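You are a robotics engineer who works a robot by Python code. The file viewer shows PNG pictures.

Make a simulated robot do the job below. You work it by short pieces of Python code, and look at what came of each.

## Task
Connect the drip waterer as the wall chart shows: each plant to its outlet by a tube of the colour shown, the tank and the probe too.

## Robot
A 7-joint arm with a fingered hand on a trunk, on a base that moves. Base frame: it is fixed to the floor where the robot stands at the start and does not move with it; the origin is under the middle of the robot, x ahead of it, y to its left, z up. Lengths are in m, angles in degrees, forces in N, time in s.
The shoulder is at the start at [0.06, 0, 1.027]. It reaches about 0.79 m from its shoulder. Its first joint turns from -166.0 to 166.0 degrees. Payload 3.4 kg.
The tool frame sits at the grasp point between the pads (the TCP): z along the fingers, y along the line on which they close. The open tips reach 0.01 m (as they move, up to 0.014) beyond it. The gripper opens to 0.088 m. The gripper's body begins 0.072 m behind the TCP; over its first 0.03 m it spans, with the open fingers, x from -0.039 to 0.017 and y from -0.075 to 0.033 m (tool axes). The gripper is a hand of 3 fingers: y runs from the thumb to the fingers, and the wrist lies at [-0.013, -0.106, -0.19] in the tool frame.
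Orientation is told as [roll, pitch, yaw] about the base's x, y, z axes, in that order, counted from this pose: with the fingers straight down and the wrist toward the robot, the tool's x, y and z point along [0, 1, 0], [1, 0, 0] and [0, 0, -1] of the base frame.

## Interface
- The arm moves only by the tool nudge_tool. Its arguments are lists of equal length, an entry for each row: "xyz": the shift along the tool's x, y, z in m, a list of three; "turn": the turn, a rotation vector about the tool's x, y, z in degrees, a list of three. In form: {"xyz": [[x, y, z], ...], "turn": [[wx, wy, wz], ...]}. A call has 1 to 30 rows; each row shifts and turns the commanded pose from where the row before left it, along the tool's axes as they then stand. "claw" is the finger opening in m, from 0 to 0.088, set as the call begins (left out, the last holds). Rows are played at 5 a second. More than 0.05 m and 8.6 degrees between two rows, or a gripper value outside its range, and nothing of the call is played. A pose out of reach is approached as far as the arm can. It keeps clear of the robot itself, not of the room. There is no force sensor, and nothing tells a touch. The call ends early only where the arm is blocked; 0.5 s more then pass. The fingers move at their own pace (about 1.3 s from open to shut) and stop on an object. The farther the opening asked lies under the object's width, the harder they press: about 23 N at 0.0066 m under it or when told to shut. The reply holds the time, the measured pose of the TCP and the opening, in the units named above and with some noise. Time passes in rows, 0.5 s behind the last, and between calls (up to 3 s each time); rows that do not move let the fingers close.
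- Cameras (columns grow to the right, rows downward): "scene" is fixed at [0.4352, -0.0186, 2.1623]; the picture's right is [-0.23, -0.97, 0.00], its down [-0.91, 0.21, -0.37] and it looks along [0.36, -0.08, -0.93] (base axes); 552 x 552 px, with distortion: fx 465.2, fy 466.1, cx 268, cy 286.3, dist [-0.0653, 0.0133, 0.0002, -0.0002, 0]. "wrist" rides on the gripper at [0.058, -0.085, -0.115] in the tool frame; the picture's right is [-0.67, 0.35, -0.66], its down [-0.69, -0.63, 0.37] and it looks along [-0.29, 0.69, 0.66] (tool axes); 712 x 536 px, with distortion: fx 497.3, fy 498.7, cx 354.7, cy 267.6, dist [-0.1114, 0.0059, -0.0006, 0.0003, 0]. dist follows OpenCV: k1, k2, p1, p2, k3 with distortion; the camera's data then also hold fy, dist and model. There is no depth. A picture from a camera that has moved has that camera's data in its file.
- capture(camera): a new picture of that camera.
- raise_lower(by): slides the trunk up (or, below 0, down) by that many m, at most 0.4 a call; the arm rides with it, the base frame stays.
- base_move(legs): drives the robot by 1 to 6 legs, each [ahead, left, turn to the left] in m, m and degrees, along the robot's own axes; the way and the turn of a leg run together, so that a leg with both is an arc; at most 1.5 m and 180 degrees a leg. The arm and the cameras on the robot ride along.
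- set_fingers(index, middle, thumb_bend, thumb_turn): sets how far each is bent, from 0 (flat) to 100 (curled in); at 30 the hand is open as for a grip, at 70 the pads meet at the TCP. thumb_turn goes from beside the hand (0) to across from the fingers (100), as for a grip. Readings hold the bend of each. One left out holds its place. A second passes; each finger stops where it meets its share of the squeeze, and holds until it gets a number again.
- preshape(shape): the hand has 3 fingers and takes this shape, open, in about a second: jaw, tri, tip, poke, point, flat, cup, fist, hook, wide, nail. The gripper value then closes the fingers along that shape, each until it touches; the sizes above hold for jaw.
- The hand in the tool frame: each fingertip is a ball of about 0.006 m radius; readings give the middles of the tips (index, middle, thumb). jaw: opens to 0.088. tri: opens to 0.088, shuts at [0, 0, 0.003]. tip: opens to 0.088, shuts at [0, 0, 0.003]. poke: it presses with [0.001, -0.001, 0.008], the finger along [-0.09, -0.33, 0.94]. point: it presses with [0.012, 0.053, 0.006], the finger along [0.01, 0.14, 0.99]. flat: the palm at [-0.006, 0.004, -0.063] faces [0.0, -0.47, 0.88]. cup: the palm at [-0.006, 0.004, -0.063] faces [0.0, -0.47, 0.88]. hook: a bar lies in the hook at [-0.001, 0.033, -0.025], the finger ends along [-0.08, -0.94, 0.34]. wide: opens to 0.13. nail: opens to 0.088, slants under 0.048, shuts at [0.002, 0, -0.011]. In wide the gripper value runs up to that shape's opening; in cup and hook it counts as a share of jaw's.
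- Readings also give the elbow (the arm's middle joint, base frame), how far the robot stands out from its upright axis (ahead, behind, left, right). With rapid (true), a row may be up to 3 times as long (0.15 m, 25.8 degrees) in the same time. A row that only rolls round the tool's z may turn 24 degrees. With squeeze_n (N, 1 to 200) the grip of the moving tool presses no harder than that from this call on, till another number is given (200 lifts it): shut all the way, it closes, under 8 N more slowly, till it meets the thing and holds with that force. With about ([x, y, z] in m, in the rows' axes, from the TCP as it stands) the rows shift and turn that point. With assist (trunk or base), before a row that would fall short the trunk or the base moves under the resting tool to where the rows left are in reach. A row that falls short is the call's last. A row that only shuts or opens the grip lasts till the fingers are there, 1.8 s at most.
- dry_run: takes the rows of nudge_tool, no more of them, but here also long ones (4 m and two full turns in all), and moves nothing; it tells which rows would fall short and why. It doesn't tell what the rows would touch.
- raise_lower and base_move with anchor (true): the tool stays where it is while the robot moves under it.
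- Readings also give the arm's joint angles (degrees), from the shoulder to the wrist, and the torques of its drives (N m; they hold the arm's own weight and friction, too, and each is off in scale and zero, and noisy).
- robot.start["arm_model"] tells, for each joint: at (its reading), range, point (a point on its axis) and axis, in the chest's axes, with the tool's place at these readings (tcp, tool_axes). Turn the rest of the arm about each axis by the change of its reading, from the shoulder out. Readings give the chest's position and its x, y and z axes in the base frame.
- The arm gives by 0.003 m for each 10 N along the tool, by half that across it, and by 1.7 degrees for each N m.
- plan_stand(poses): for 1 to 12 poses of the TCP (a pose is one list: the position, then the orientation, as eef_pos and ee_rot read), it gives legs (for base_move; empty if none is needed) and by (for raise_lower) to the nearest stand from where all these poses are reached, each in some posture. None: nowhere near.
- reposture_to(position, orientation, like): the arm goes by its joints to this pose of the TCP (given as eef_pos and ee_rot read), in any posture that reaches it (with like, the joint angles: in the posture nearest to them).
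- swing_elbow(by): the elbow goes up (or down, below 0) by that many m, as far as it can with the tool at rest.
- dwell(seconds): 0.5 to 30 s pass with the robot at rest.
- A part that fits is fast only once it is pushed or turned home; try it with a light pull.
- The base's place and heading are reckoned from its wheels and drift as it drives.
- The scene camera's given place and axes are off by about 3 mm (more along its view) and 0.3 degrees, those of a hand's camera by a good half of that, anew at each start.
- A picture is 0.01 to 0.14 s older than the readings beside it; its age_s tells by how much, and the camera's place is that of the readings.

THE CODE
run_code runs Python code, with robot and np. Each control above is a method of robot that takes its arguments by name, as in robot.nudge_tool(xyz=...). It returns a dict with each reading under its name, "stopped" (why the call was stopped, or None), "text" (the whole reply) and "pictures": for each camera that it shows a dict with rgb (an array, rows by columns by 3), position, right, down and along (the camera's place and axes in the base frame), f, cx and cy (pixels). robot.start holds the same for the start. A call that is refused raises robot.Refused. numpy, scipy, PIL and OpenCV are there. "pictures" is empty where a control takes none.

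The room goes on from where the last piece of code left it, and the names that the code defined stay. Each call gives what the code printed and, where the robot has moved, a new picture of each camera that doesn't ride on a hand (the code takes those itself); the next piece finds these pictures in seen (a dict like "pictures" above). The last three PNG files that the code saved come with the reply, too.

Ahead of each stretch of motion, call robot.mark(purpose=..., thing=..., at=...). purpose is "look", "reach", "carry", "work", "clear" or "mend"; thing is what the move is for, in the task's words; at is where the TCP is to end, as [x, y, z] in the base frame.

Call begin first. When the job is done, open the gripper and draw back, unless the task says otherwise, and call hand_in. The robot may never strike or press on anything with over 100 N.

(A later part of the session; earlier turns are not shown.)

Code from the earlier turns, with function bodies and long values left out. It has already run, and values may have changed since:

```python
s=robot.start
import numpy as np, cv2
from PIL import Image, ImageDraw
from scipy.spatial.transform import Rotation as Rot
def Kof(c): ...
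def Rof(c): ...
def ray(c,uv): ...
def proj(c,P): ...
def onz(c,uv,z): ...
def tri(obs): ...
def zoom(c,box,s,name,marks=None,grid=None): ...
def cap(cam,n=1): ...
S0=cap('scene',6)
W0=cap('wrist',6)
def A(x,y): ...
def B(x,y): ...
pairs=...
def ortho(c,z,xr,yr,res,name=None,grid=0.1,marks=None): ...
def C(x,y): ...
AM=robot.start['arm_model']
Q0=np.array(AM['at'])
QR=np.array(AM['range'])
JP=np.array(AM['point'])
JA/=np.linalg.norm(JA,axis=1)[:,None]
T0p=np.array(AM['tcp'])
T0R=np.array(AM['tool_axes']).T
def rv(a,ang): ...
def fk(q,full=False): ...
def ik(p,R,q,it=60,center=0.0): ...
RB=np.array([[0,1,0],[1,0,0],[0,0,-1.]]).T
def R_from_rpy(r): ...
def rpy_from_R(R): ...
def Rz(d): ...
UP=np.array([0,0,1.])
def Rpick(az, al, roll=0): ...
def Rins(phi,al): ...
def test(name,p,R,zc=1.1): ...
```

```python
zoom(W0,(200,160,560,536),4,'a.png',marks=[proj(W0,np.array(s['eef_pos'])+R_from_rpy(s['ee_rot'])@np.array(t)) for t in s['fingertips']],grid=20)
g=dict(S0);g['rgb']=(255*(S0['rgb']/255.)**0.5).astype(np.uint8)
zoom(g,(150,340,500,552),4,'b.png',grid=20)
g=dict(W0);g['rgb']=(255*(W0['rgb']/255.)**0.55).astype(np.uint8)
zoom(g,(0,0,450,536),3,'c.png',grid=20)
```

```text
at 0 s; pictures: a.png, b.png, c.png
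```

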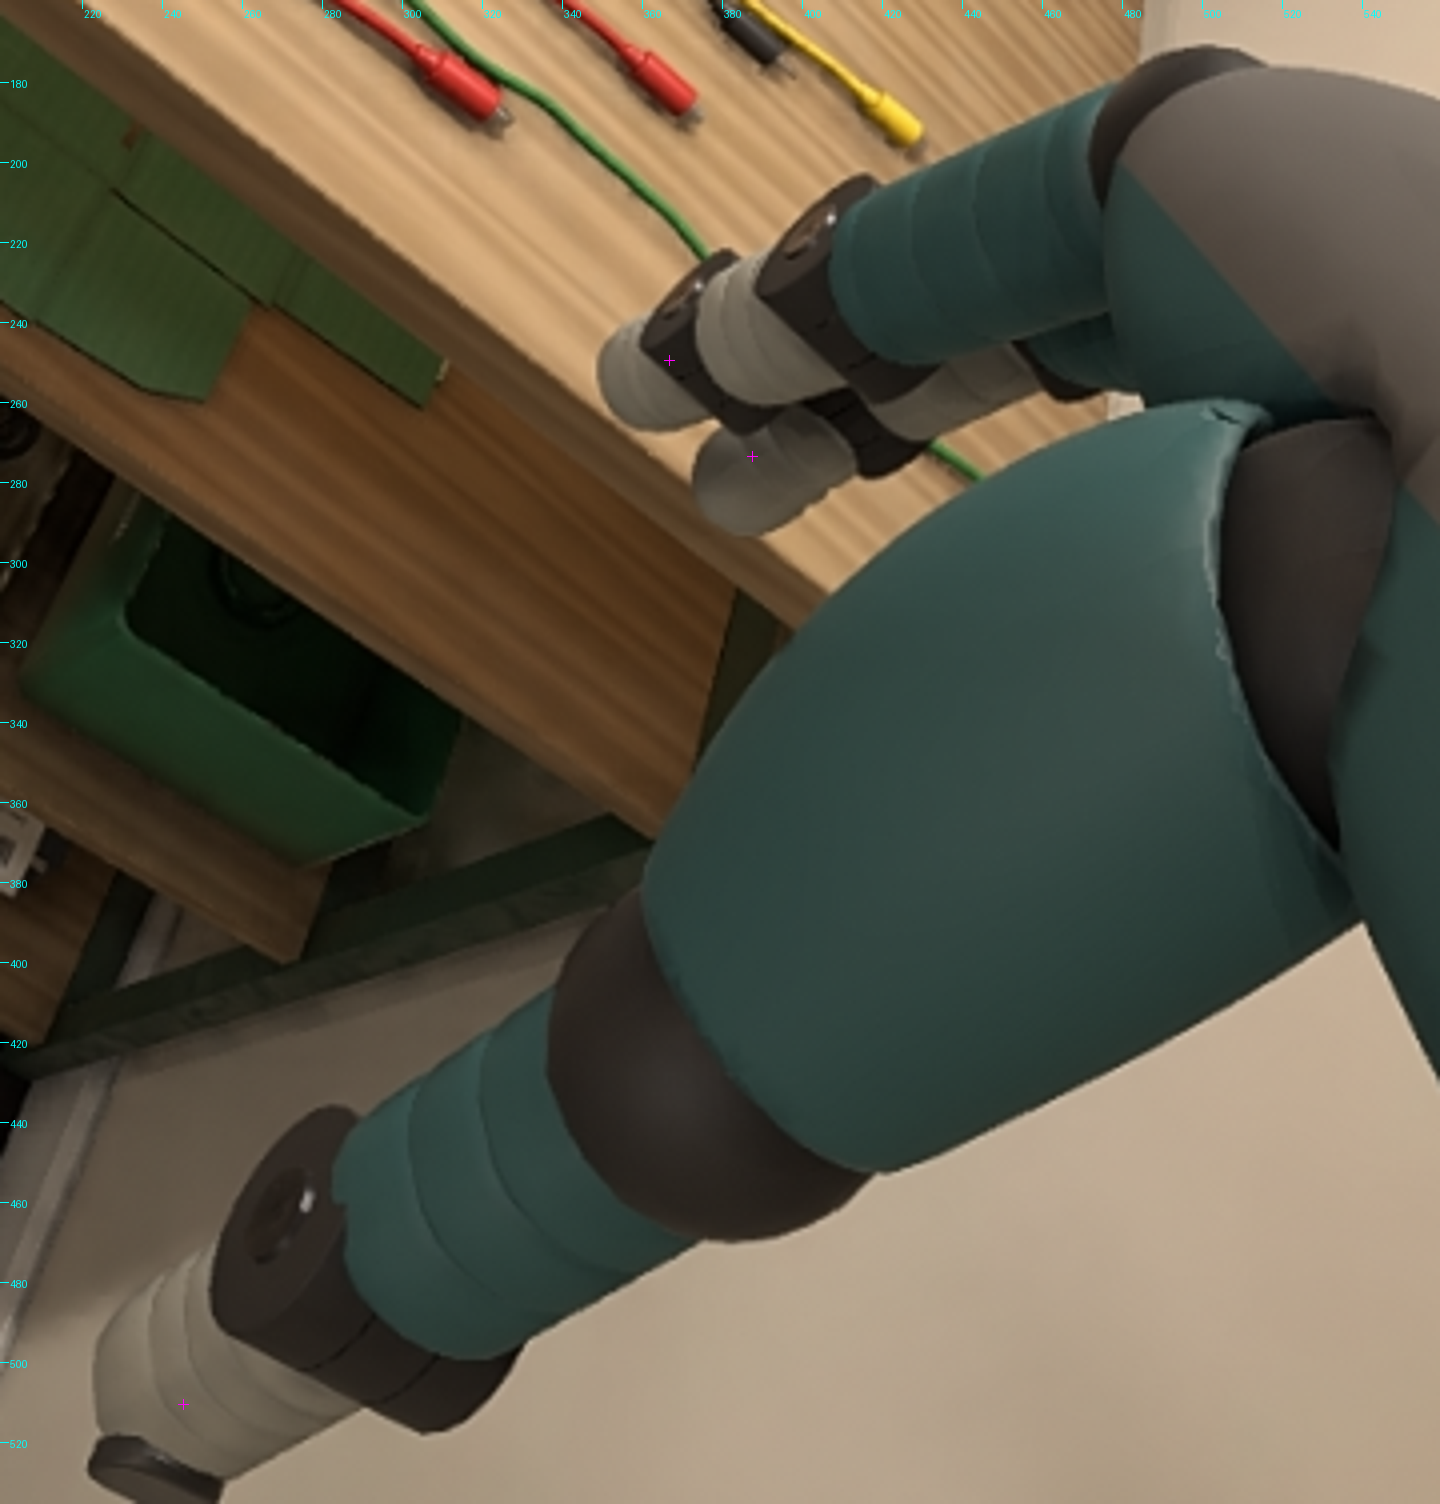

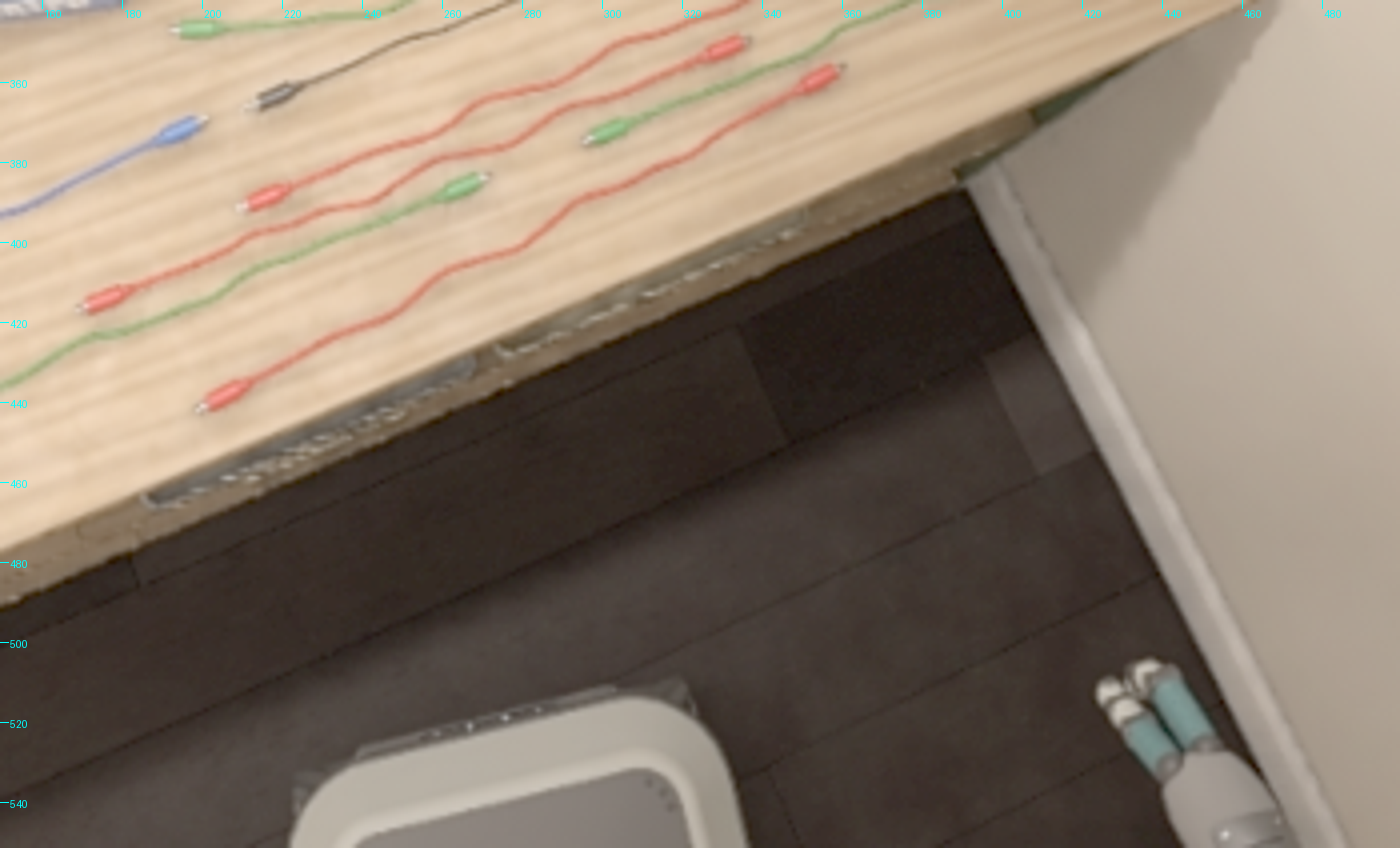

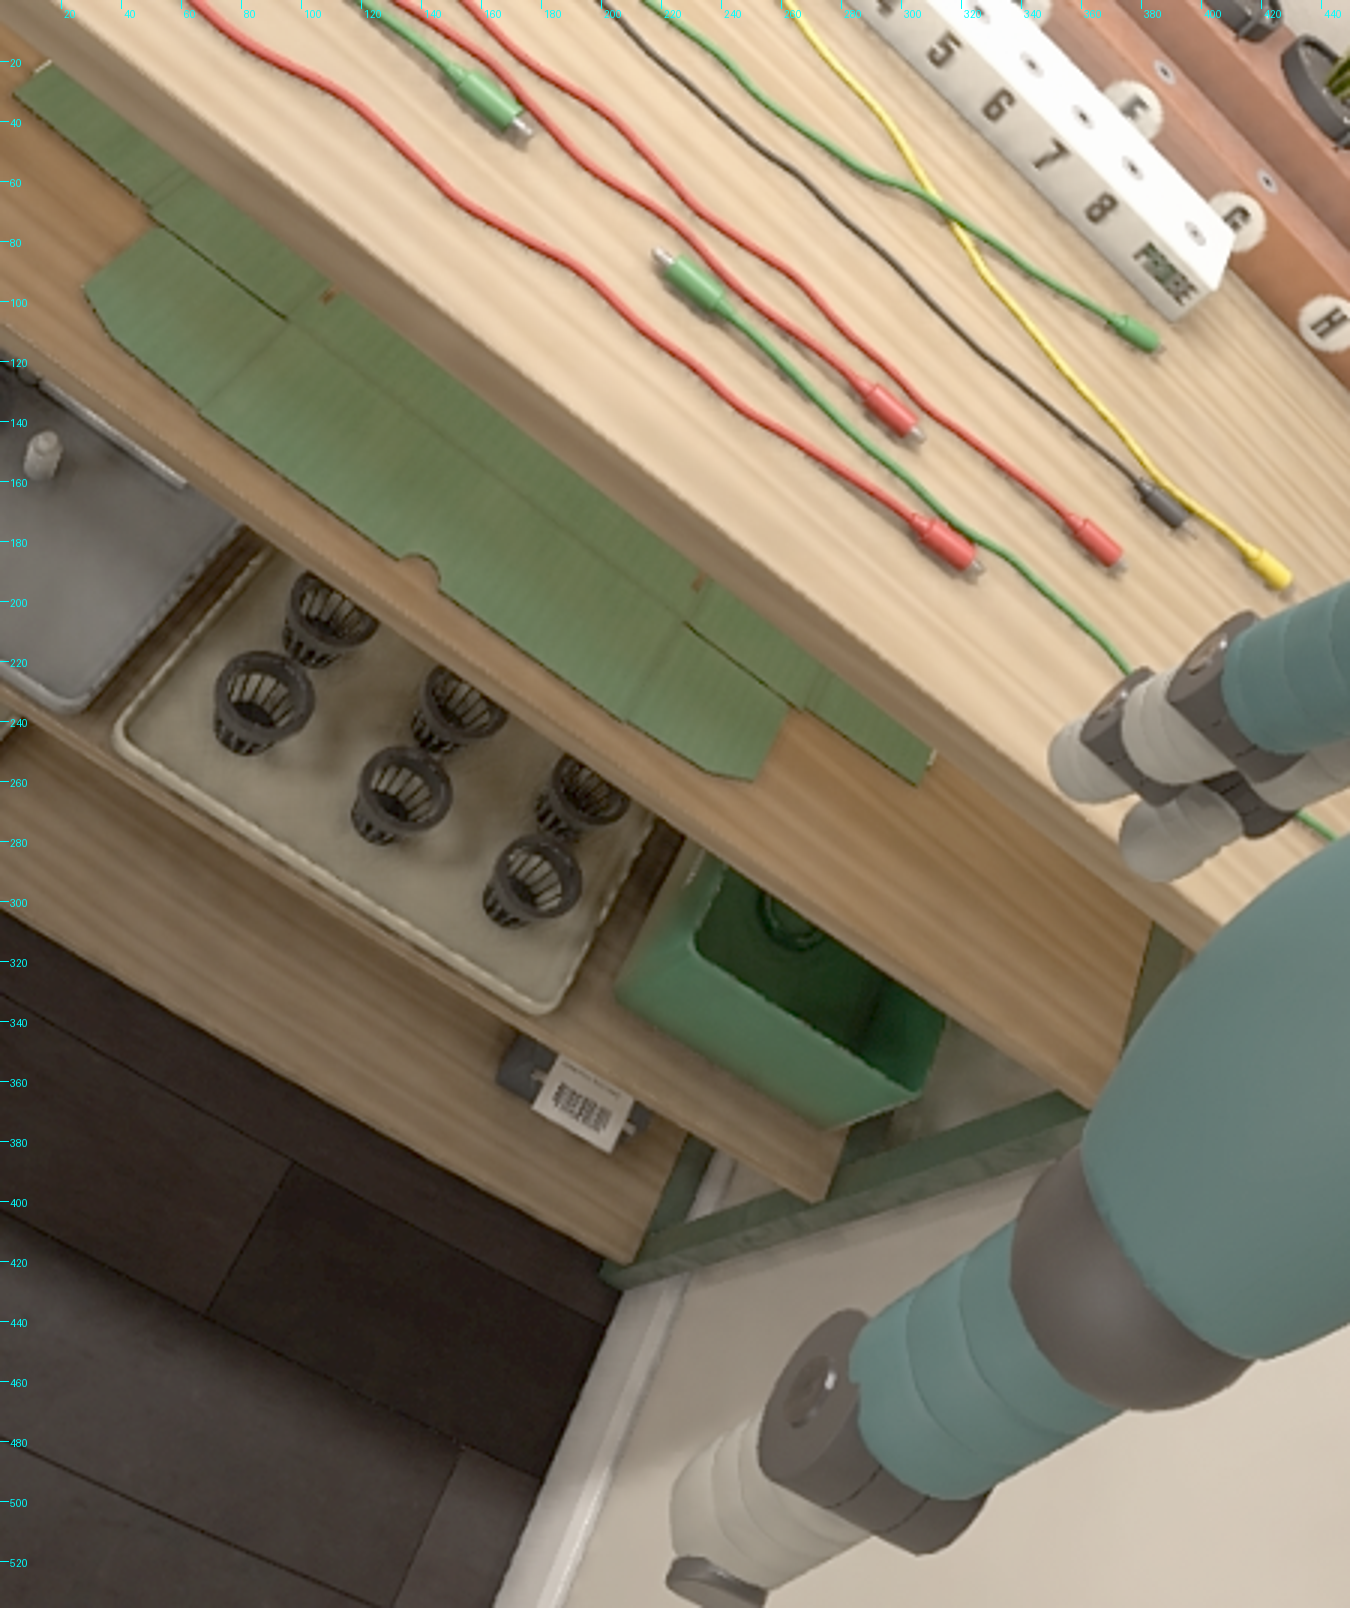

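```python
TH=np.radians(9.7)
Ub=np.array([np.cos(TH),np.sin(TH),0]);Vb=np.array([-np.sin(TH),np.cos(TH),0])
def uv_(P): P=np.array(P); return np.stack([P@Ub,P@Vb,P[...,2]],-1)
def xyz_(u,v,z): return u*Ub+v*Vb+z*UP
def D(x,y): return np.array([150+x/4-.5,340+y/4-.5])
for z in (0,0.05,0.1,0.2,0.3):
    print(z,onz(S0,D(683,679),z),onz(S0,D(294,772),z),onz(S0,D(612,687),z),onz(S0,D(358,748),z))
def E(x,y): return np.array([x/3-.5,y/3-.5])
print('edge',uv_(onz(S0,D(0,552),0.87)),uv_(onz(S0,D(600,305),0.87)),uv_(onz(S0,B(1440,935),0.87)), uv_(onz(W0,E(60,0),0.87)),uv_(onz(W0,E(1220,925),0.87)))
print('leg foot',uv_(onz(W0,E(603,1278),0.0)),uv_(onz(S0,D(957,185),0.0)),uv_(onz(S0,D(966,190),0.0)))
P,e=tri([(W0,E(630,1262)),(S0,D(955,178))]);print('low shelf',uv_(P),e)
print('wall',uv_(onz(S0,D(1130,537),0.0)),uv_(onz(S0,D(1320,840),0.0)),uv_(onz(S0,B(900,20),0.87)),uv_(onz(S0,C(0,378),0.87)),uv_(onz(S0,C(420,215),0.87)))
print(robot.plan_stand(poses=[list(xyz_(1.025,-0.3,0.94))+list(rpy_from_R(Rins(45,40)))]))
```

```text
0 [ 0.23   -0.1995  0.    ] [0.2348 0.2215 0.    ] [ 0.2398 -0.124   0.    ] [0.2426 0.1512 0.    ]
0.05 [ 0.2347 -0.1954  0.05  ] [0.2394 0.2159 0.05  ] [ 0.2443 -0.1216  0.05  ] [0.247  0.1473 0.05  ]
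0.1 [ 0.2395 -0.1912  0.1   ] [0.2441 0.2104 0.1   ] [ 0.2488 -0.1191  0.1   ] [0.2515 0.1433 0.1   ]
0.2 [ 0.249  -0.1828  0.2   ] [0.2533 0.1993 0.2   ] [ 0.2579 -0.1142  0.2   ] [0.2604 0.1355 0.2   ]
0.3 [ 0.2585 -0.1744  0.3   ] [0.2626 0.1882 0.3   ] [ 0.2669 -0.1094  0.3   ] [0.2693 0.1276 0.3   ]
edge [0.5262 0.2007 0.87  ] [ 0.5203 -0.2236  0.87  ] [ 0.5328 -0.7713  0.87  ] [ 0.5309 -0.048   0.87  ] [ 0.5296 -0.6389  0.87  ]
leg foot [ 0.5362 -0.7422  0.    ] [ 0.5454 -0.7495  0.    ] [ 0.5362 -0.7565  0.    ]
low shelf [ 0.5511 -0.7454  0.0301] [array([-1. , -0.7]), array([ 0.7, -0.2])]
wall [ 0.1282 -0.7461  0.    ] [-0.2175 -0.7846  0.    ] [ 1.0966 -0.7721  0.87  ] [1.1722 0.4115 0.87  ] [1.176 0.189 0.87 ]
{'stopped': None, 'text': 'legs: [[0.3, -0.3, 0.0], [0.0, 0.0, 15.0]]\nby: 0.0', 'legs': [[0.3, -0.3, 0.0], [0.0, 0.0, 15.0]], 'by': 0.0, 'pictures': {}}
at 0 s; pictures: scene
```

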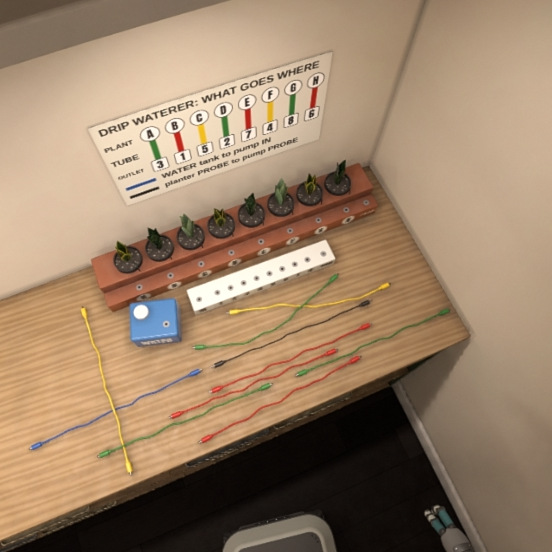

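```python
def Rpk(az,al,sg,roll=0):
    # sg=+1: pin on the +x side, -1: on the -x side. az in bench frame
    a=np.radians(al);d=np.array([np.cos(np.radians(az)),np.sin(np.radians(az)),0])
    z=-UP*np.cos(a)+d*np.sin(a);x=sg*(d*np.cos(a)+UP*np.sin(a))
    return rv(d,np.radians(roll))@np.c_[x,np.cross(z,x),z]
def Rin(phi,al,sg):
    h=np.array([np.cos(np.radians(phi)),np.sin(np.radians(phi)),0]);a=np.radians(al)
    z=h*np.cos(a)-UP*np.sin(a);x=-sg*(UP*np.cos(a)+h*np.sin(a))
    return np.c_[x,np.cross(z,x),z]
def reach(p,R,vb,zc,ub=0.25):
    best=None
    for q in ([0,30,0,100,0,30,0],[30,40,20,90,40,40,-60],[-30,40,-20,90,-40,40,60],[0,60,0,60,0,-20,0]):
        q,e=ik(np.array(p)-[ub,vb,zc],R,q,40,0.3)
        if e<1.5e-3:
            m=np.min(np.minimum(q-QR[:,0],QR[:,1]-q))
            if best is None or m>best: best=m
    return '--' if best is None else '%2d'%best
picksR={'G3':(0.85,-0.483,-67),'Y2':(0.766,-0.614,-85),'K':(0.74,-0.532,-90),'R1':(0.676,-0.503,-90),'R2':(0.647,-0.378,-90),'G2':(0.626,-0.736,-90),'R3':(0.601,-0.43,-90),'G1':(0.628,-0.17,-90),'B':(0.741,0,-90)}
picksL={'G3':(0.804,-0.036,70),'Y2':(0.865,-0.165,75),'K':(0.737,-0.072,90),'R1':(0.674,-0.039,90),'R2':(0.652,0.084,90),'G2':(0.625,-0.275,90),'R3':(0.562,0.033,90),'G1':(0.628,0.296,90),'B':(0.716,0.461,90)}
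for zc in (1.027,1.11):
  for vb in (-0.42,-0.27,-0.1):
    print('zc',zc,'vb',vb)
    print('  R',{k:reach([u,v,0.88],Rpk(a,42,-1),vb,zc) for k,(u,v,a) in picksR.items()})
    print('  L',{k:reach([u,v,0.88],Rpk(a,42,1),vb,zc) for k,(u,v,a) in picksL.items()})
    vs=[0.062,-0.033,-0.128,-0.222,-0.317,-0.412,-0.507,-0.602,-0.672]
    print('  plM',[reach([1.025,v,0.94],Rin(55,42,-1),vb,zc) for v in vs],' plP',[reach([1.025,v,0.94],Rin(-55,42,1),vb,zc) for v in vs])
```

```text
zc 1.027 vb -0.42
  R {'G3': '39', 'Y2': '27', 'K': '21', 'R1': ' 6', 'R2': '10', 'G2': '12', 'R3': '--', 'G1': '47', 'B': '--'}
  L {'G3': '57', 'Y2': '53', 'K': '36', 'R1': '29', 'R2': '51', 'G2': '--', 'R3': '27', 'G1': '--', 'B': '--'}
  plM ['--', '--', '--', '38', '49', '49', '35', '--', '--']  plP ['--', '--', '--', '--', '19', '41', '42', '27', '--']
zc 1.027 vb -0.27
  R {'G3': '47', 'Y2': '44', 'K': '28', 'R1': '11', 'R2': '--', 'G2': '42', 'R3': '--', 'G1': '16', 'B': '50'}
  L {'G3': '34', 'Y2': '45', 'K': '21', 'R1': ' 9', 'R2': '20', 'G2': ' 4', 'R3': '--', 'G1': '65', 'B': '--'}
  plM ['--', '26', '46', '50', '43', '--', '--', '--', '--']  plP ['--', '--', '--', '36', '43', '36', '--', '--', '--']
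zc 1.027 vb -0.1
  R {'G3': '63', 'Y2': '58', 'K': '56', 'R1': '36', 'R2': '10', 'G2': '39', 'R3': '10', 'G1': '--', 'B': '38'}
  L {'G3': '27', 'Y2': '55', 'K': '24', 'R1': ' 8', 'R2': ' 1', 'G2': '34', 'R3': '--', 'G1': '23', 'B': '60'}
  plM ['44', '50', '45', '22', '--', '--', '--', '--', '--']  plP ['--', '32', '43', '39', '--', '--', '--', '--', '--']
zc 1.11 vb -0.42
  R {'G3': '42', 'Y2': '30', 'K': '23', 'R1': ' 9', 'R2': '13', 'G2': '15', 'R3': '--', 'G1': '50', 'B': '--'}
  L {'G3': '60', 'Y2': '57', 'K': '39', 'R1': '32', 'R2': '55', 'G2': '--', 'R3': '30', 'G1': '--', 'B': '--'}
  plM ['--', '--', '--', '37', '48', '47', '34', '--', '--']  plP ['--', '--', '--', '--', '22', '42', '43', '29', '--']
zc 1.11 vb -0.27
  R {'G3': '49', 'Y2': '47', 'K': '31', 'R1': '14', 'R2': ' 2', 'G2': '44', 'R3': '--', 'G1': '18', 'B': '52'}
  L {'G3': '37', 'Y2': '49', 'K': '25', 'R1': '13', 'R2': '23', 'G2': ' 8', 'R3': ' 1', 'G1': '57', 'B': '--'}
  plM ['--', '24', '45', '49', '42', '--', '--', '--', '--']  plP ['--', '--', '--', '37', '44', '37', '--', '--', '--']
zc 1.11 vb -0.1
  R {'G3': '56', 'Y2': '50', 'K': '58', 'R1': '39', 'R2': '13', 'G2': '33', 'R3': '13', 'G1': '--', 'B': '40'}
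  L {'G3': '30', 'Y2': '57', 'K': '28', 'R1': '11', 'R2': ' 5', 'G2': '37', 'R3': '--', 'G1': '27', 'B': '50'}
  plM ['43', '49', '44', '17', '--', '--', '--', '--', '--']  plP ['--', '34', '43', '40', '--', '--', '--', '--', '--']
at 0 s; pictures: none, as the robot has not moved
```

```python
from scipy.spatial.transform import Slerp
from scipy.interpolate import PchipInterpolator
LAST=dict(robot.start); LOG=[]
def upd(r):
    global LAST
    LAST=r; LOG.append({k:v for k,v in r.items() if k not in('pictures','text')})
    if r.get('stopped'): print('STOPPED:',r['stopped'])
    return r
def pose(): return np.array(LAST['eef_pos'],float),R_from_rpy(LAST['ee_rot'])
def st():
    print('t',LAST['clock'],'uvz',uv_(LAST['eef_pos']),'rpy',LAST['ee_rot'],'gap',LAST['finger_gap'],'q',LAST['joint angles'],'elb',uv_(LAST['elbow']))
    print('   tips',LAST['fingertips'],'bend',LAST['bend'],'tq',LAST['joint torques'])
RT=Rz(9.7)
robot.mark(purpose='reach',thing='green tube for plant D',at=list(xyz_(0.85,-0.483,0.88)))
tgt=xyz_(0.25,-0.26,0)-np.array([-0.0014,-0.0008,0])
leg=Rz(-4.9)@tgt
print(leg)
upd(robot.base_move(legs=[[float(leg[0]),float(leg[1]),9.6]]))
upd(robot.raise_lower(by=0.06))
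print(LAST['text'])
print(uv_(LAST['chest position']))
W1=cap('wrist',4);Image.fromarray(W1['rgb']).save('w.png')
```

```text
[ 0.2723 -0.2375  0.    ]
clock: 3.7
eef_pos: [0.569, -0.4762, 1.2536]
ee_rot: [0.0, -0.1, 9.4]
finger_gap: 0.0875
shape: jaw
bend: [30.0, 30.0, 30.0, 97.0]
fingertips: [[0.0049, 0.0497, 0.002], [-0.0078, 0.0497, 0.0028], [0.0, -0.0501, 0.0019]]
joint angles: [49.0, -0.9, -28.0, 79.3, 35.5, 91.6, -72.8]
joint torques: [0.79, -5.81, -0.49, -5.05, 0.42, 0.04, 0.03]
elbow: [0.356, -0.2284, 1.3463]
trunk travel left (down, up): [-0.56, 0.03]
robot x, y, heading: [0.2863, -0.2073, 9.4]
stands out: [0.3, 0.251, 0.274, 0.364]
chest position: [0.2845, -0.2125, 1.0867]
chest axes: [[0.9866, 0.1633, 0.0008], [-0.1633, 0.9866, -0.0001], [-0.0008, 0.0, 1.0]]
[ 0.2446 -0.2574  1.0867]
at 4 s; pictures: scene, w.png
```

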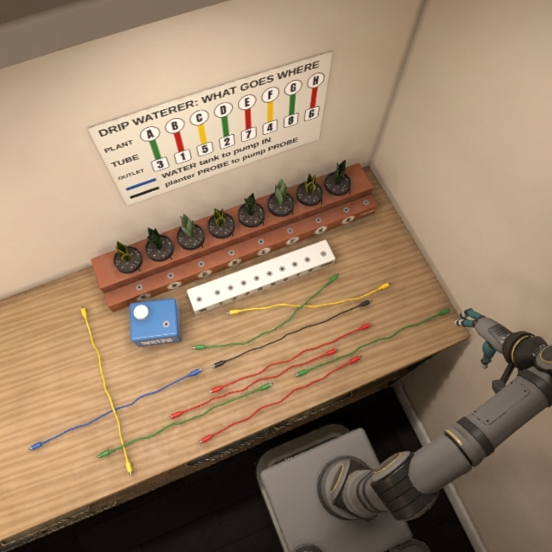

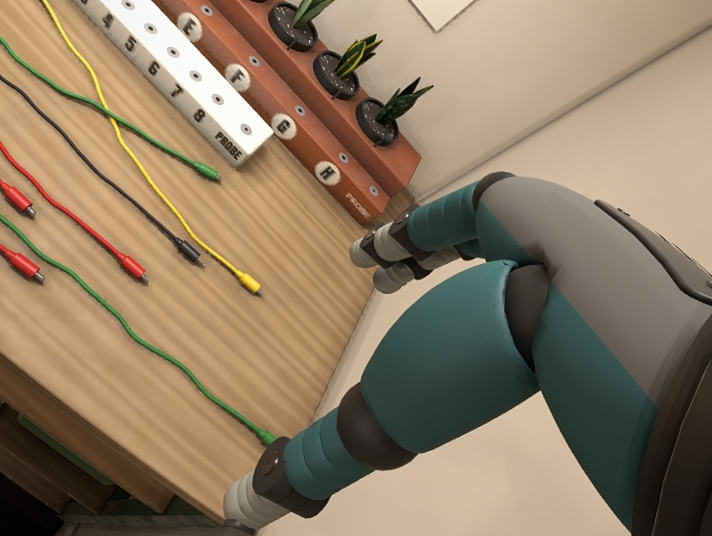

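```python
def rows_from(p0,R0,poses):
    xyz=[];turn=[];p=p0;R=R0
    for pp,RR in poses:
        xyz.append((R.T@(pp-p)).tolist());turn.append(np.degrees(Rot.from_matrix(R.T@RR).as_rotvec()).tolist());p=pp;R=RR
    return xyz,turn
def plan(wps,vmax=0.04,wmax=8.0,start=None,nmin=2,ramp=2):
    p0,R0=start if start is not None else pose()
    P=[p0];Rs=[R0]
    for w in wps:
        P.append(np.array(w[0],float));Rs.append(Rs[-1] if w[1] is None else w[1])
    P=np.array(P)
    seg=[max(np.linalg.norm(P[i+1]-P[i])/vmax,np.degrees(Rot.from_matrix(Rs[i].T@Rs[i+1]).magnitude())/wmax,1e-3) for i in range(len(P)-1)]
    t=np.r_[0,np.cumsum(seg)]
    fp=PchipInterpolator(t,P@np.c_[Ub,Vb,UP],axis=0);fr=Slerp(t,Rot.from_matrix(np.array(Rs)))
    tt=np.linspace(0,t[-1],400);pp=fp(tt);rr=fr(tt)
    ds=np.maximum(np.linalg.norm(np.diff(pp,axis=0),axis=1)/vmax,np.degrees((rr[:-1].inv()*rr[1:]).magnitude())/wmax)+1e-9
    S=np.r_[0,np.cumsum(ds)]
    n=nmin
    while True:
        w=np.array([min(1,(i+1)/(ramp+.5),(n-i)/(ramp+.5)) for i in range(n)])
        if w.sum()>=S[-1]: break
        n+=1
    ts=np.clip(np.interp(np.cumsum(w)/w.sum()*S[-1],S,tt),0,t[-1])
    poses=[(np.c_[Ub,Vb,UP]@fp(x),fr(x).as_matrix()) for x in ts]
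    return rows_from(p0,R0,poses)+(poses,)
def dry(wps,**k):
    x,t,_=plan(wps,**k)
    if len(x)>30: 
        k=dict(k);k['vmax']=0.08;k['wmax']=16;x,t,_=plan(wps,**k)
    r=robot.dry_run(xyz=x,turn=t);print(len(x),'rows:',r['text']);return r
def go(wps,claw=None,squeeze=None,pre=0,post=0,**k):
    x,t,_=plan(wps,**k)
    x=[[0,0,0]]*pre+x+[[0,0,0]]*post;t=[[0,0,0]]*pre+t+[[0,0,0]]*post
    for i in range(0,len(x),30):
        kw=dict(xyz=x[i:i+30],turn=t[i:i+30])
        if claw is not None and i==0: kw['claw']=claw
        if squeeze is not None and i==0: kw['squeeze_n']=squeeze
        r=upd(robot.nudge_tool(**kw))
        if r.get('stopped'): print(r['text']);break
    return r
WS=[]
def wcap(n=3,save='w.png',tag=''):
    c=cap('wrist',n);c['p'],c['R']=pose();c['stand']=STAND;c['tag']=tag;c['tips']=np.array(LAST['fingertips']);c['q']=LAST['joint angles'];WS.append(c)
    if save: Image.fromarray(c['rgb']).resize((1424,1072),Image.BICUBIC).save(save)
    return c
STAND=0
W0['p'],W0['R']=np.array(s['eef_pos']),R_from_rpy(s['ee_rot']);W0['stand']=0;WS.append(W0)
STAND=1
W1['p'],W1['R']=pose();W1['stand']=1;WS.append(W1)
for c in (W0,W1): print(c['R'].T@(c['position']-c['p']),(c['R'].T@Rof(c)).T)
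upd(robot.preshape(shape='tip'));st()
w=wcap()
dry([(xyz_(0.83,-0.44,0.96),RT@Rpk(-67,40,-1))])
```

```text
[ 0.0561 -0.0851 -0.1154] [[-0.6717  0.348  -0.6539]
 [-0.6843 -0.6297  0.3678]
 [-0.2838  0.6945  0.6611]]
[ 0.0564 -0.0866 -0.1153] [[-0.6698  0.3478 -0.6561]
 [-0.6854 -0.6294  0.3661]
 [-0.2856  0.6949  0.66  ]]
t 4.6 uvz [ 0.4807 -0.5652  1.254 ] rpy [0.0, -0.1, 9.4] gap 0.0882 q [49.0, -0.9, -28.0, 79.2, 35.5, 91.7, -72.8] elb [ 0.3124 -0.2851  1.3463]
   tips [[0.0015, 0.0493, 0.0016], [-0.0069, -0.0023, -0.0352], [0.0, -0.0501, 0.0019]] bend [30.0, 90.0, 33.0, 97.0] tq [1.18, -5.78, -0.19, -4.66, 0.43, -0.03, -0.01]
14 rows: every row is in reach
fingertips at the last pose, as now bent (base frame): [[0.934, -0.269, 0.958], [0.881, -0.282, 0.991], [0.851, -0.322, 0.959]]
at 5 s; pictures: scene, w.png
```

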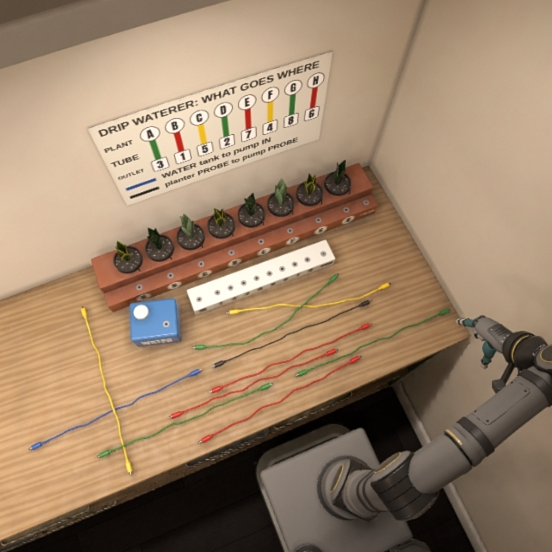

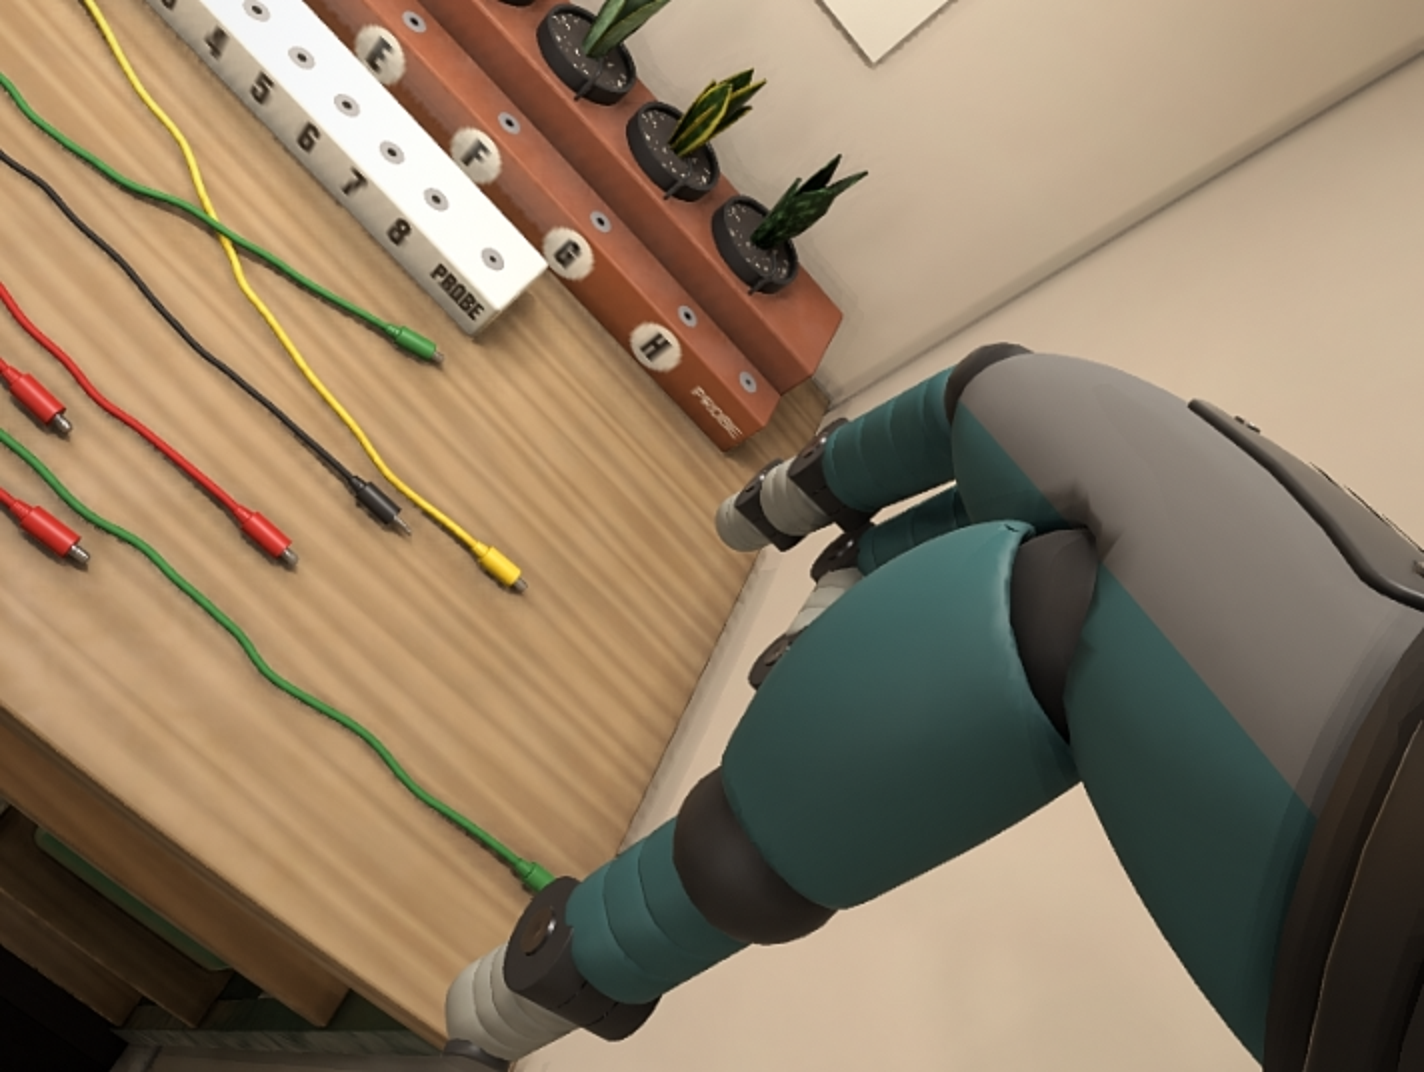

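```python
Rg=RT@Rpk(-67,40,-1)
pg=xyz_(0.85,-0.483,0.878)
robot.mark(purpose='reach',thing='green tube for plant D',at=list(pg))
go([(pg-0.06*Rg[:,2]+[0,0,0.01],Rg)],claw=0.03);st()
w=wcap()
print(w['R'].T@(w['position']-w['p']))
```

```text
t 8.2 uvz [ 0.8342 -0.4484  0.9338] rpy [-39.9, 0.0, 32.6] gap 0.0312 q [45.9, 37.5, 33.4, 103.6, 48.6, -14.7, -118.3] elb [ 0.4454 -0.3731  1.2739]
   tips [[0.0005, 0.0214, 0.0026], [-0.0077, -0.0027, -0.039], [-0.0009, -0.0205, 0.0017]] bend [56.0, 93.0, 56.0, 100.0] tq [1.68, -9.9, 1.74, -4.1, -0.18, -0.19, 0.04]
[ 0.0579 -0.0864 -0.1146]
at 8 s; pictures: scene, w.png
```

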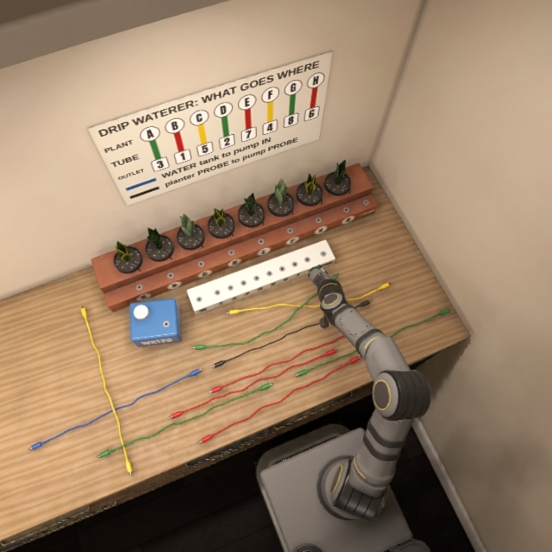

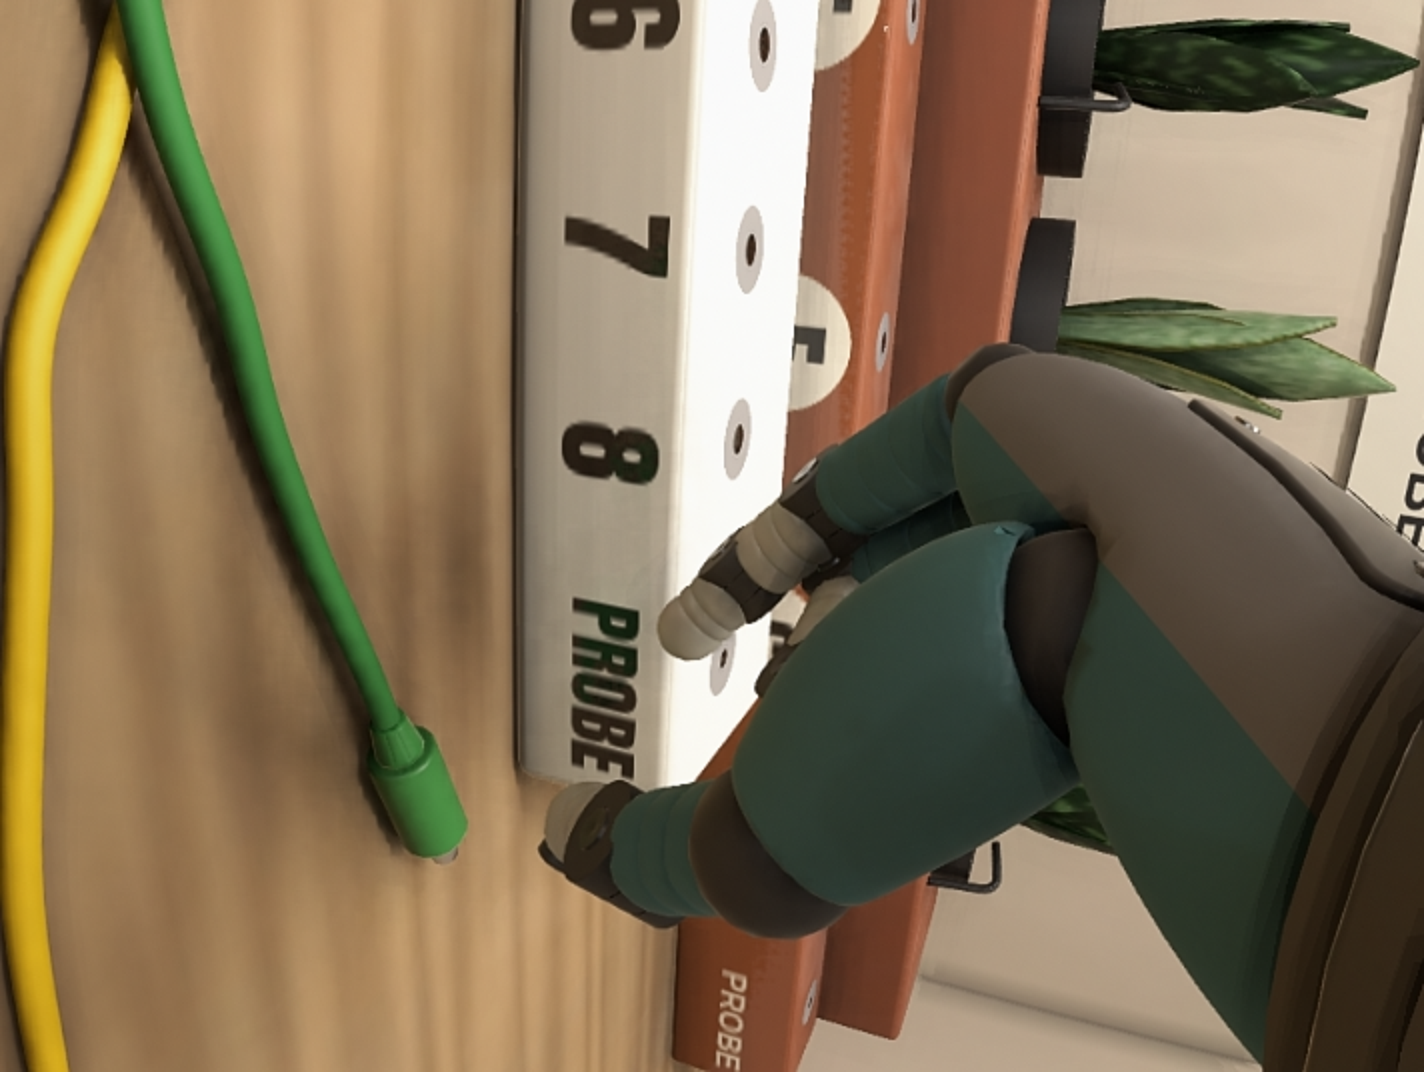

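```python
def reach2(p,R,vb,zc=1.09,ub=0.25,n=6,seed=0):
    out=[];rng=np.random.default_rng(seed)
    for k in range(n):
        q=np.array([rng.uniform(-60,60),rng.uniform(10,60),rng.uniform(-40,40),rng.uniform(40,100),rng.uniform(-90,90),rng.uniform(0,90),rng.uniform(-150,150)])
        q,e=ik(np.array(p)-[ub,vb,zc],R,q,50,0.3)
        if e<1.5e-3: out.append((int(np.min(np.minimum(q-QR[:,0],QR[:,1]-q))),np.round(q).astype(int).tolist()))
    out.sort(reverse=True);return out[:1]
for u,az in ((0.62,-90),(0.68,-90),(0.75,-90),(0.85,-67),(0.65,-135),(0.65,180),(0.72,150)):
    for dv in (-0.45,-0.3,-0.1,0.1,0.3):
        print(u,az,dv,reach2([u,dv,0.88],Rpk(az,35,1),0))
```

```text
0.62 -90 -0.45 [(24, [11, 81, -62, 57, 14, 71, 147])]
0.62 -90 -0.3 [(27, [-23, 83, -74, 89, 31, 71, 145])]
0.62 -90 -0.1 [(24, [24, 48, 32, 100, -44, 91, -137])]
0.62 -90 0.1 [(17, [-7, 57, 30, 83, -26, 98, -123])]
0.62 -90 0.3 []
0.68 -90 -0.45 []
0.68 -90 -0.3 [(20, [-15, 85, -72, 68, 29, 81, 151])]
0.68 -90 -0.1 [(18, [16, 57, 27, 81, -43, 97, -144])]
0.68 -90 0.1 [(8, [-12, 66, 24, 61, -27, 107, -131])]
0.68 -90 0.3 []
0.75 -90 -0.45 []
0.75 -90 -0.3 []
0.75 -90 -0.1 [(7, [7, 72, 21, 49, -44, 108, -156])]
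0.75 -90 0.1 []
0.75 -90 0.3 []
0.85 -67 -0.45 []
0.85 -67 -0.3 []
0.85 -67 -0.1 []
0.85 -67 0.1 []
0.85 -67 0.3 []
0.65 -135 -0.45 []
0.65 -135 -0.3 []
0.65 -135 -0.1 [(12, [25, 62, 24, 69, -18, 103, -122])]
0.65 -135 0.1 [(16, [9, 66, 37, 67, -11, 99, -98])]
0.65 -135 0.3 []
0.65 180 -0.45 []
0.65 180 -0.3 []
0.65 180 -0.1 [(21, [49, 67, 41, 71, -9, 94, -89])]
0.65 180 0.1 [(42, [36, 64, 50, 87, -4, 73, -71])]
0.65 180 0.3 [(51, [1, 65, 40, 73, 13, 64, -62])]
0.72 150 -0.45 []
0.72 150 -0.3 []
0.72 150 -0.1 [(31, [52, 73, 46, 61, -2, 84, -70])]
0.72 150 0.1 [(56, [32, 57, 36, 86, 21, 58, -68])]
0.72 150 0.3 [(56, [-20, 54, -3, 78, 65, 58, -72])]
at 8 s; pictures: none, as the robot has not moved
```

```python
SN=['A','B','C','D','E','F','G','H','PR','IN','1','2','3','4','5','6','7','8','pr','T']
SK={}
for k,uv in dict(A=C(715,343),B=C(902,273),C=C(1086,204),D=C(1267,136),E=C(1445,69),F=B(360,303),G=B(530,241),H=B(697,179),PR=B(817,134)).items(): SK[k]=onz(S0,uv,0.9215)
for k,uv in zip(SN[9:19],[C(1074,415),C(1184,374),C(1263,346),C(1342,317),C(1419,289),C(1496,261),B(313,533),B(389,505),B(464,478),B(560,441)]): SK[k]=onz(S0,uv,0.9115)
SK['T']=onz(S0,C(876,565),0.955)
w=WS[-1]
zoom(W1,(100,0,400,230),5,'a.png',marks=[proj(W1,SK[k]) for k in SN],grid=20)
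zoom(w,(300,0,500,370),4,'b.png',marks=[proj(w,SK[k]) for k in SN],grid=20)
zoom(w,(160,320,280,450),8,'c.png',grid=10)
```

```text
at 8 s; pictures: a.png, b.png, c.png
```

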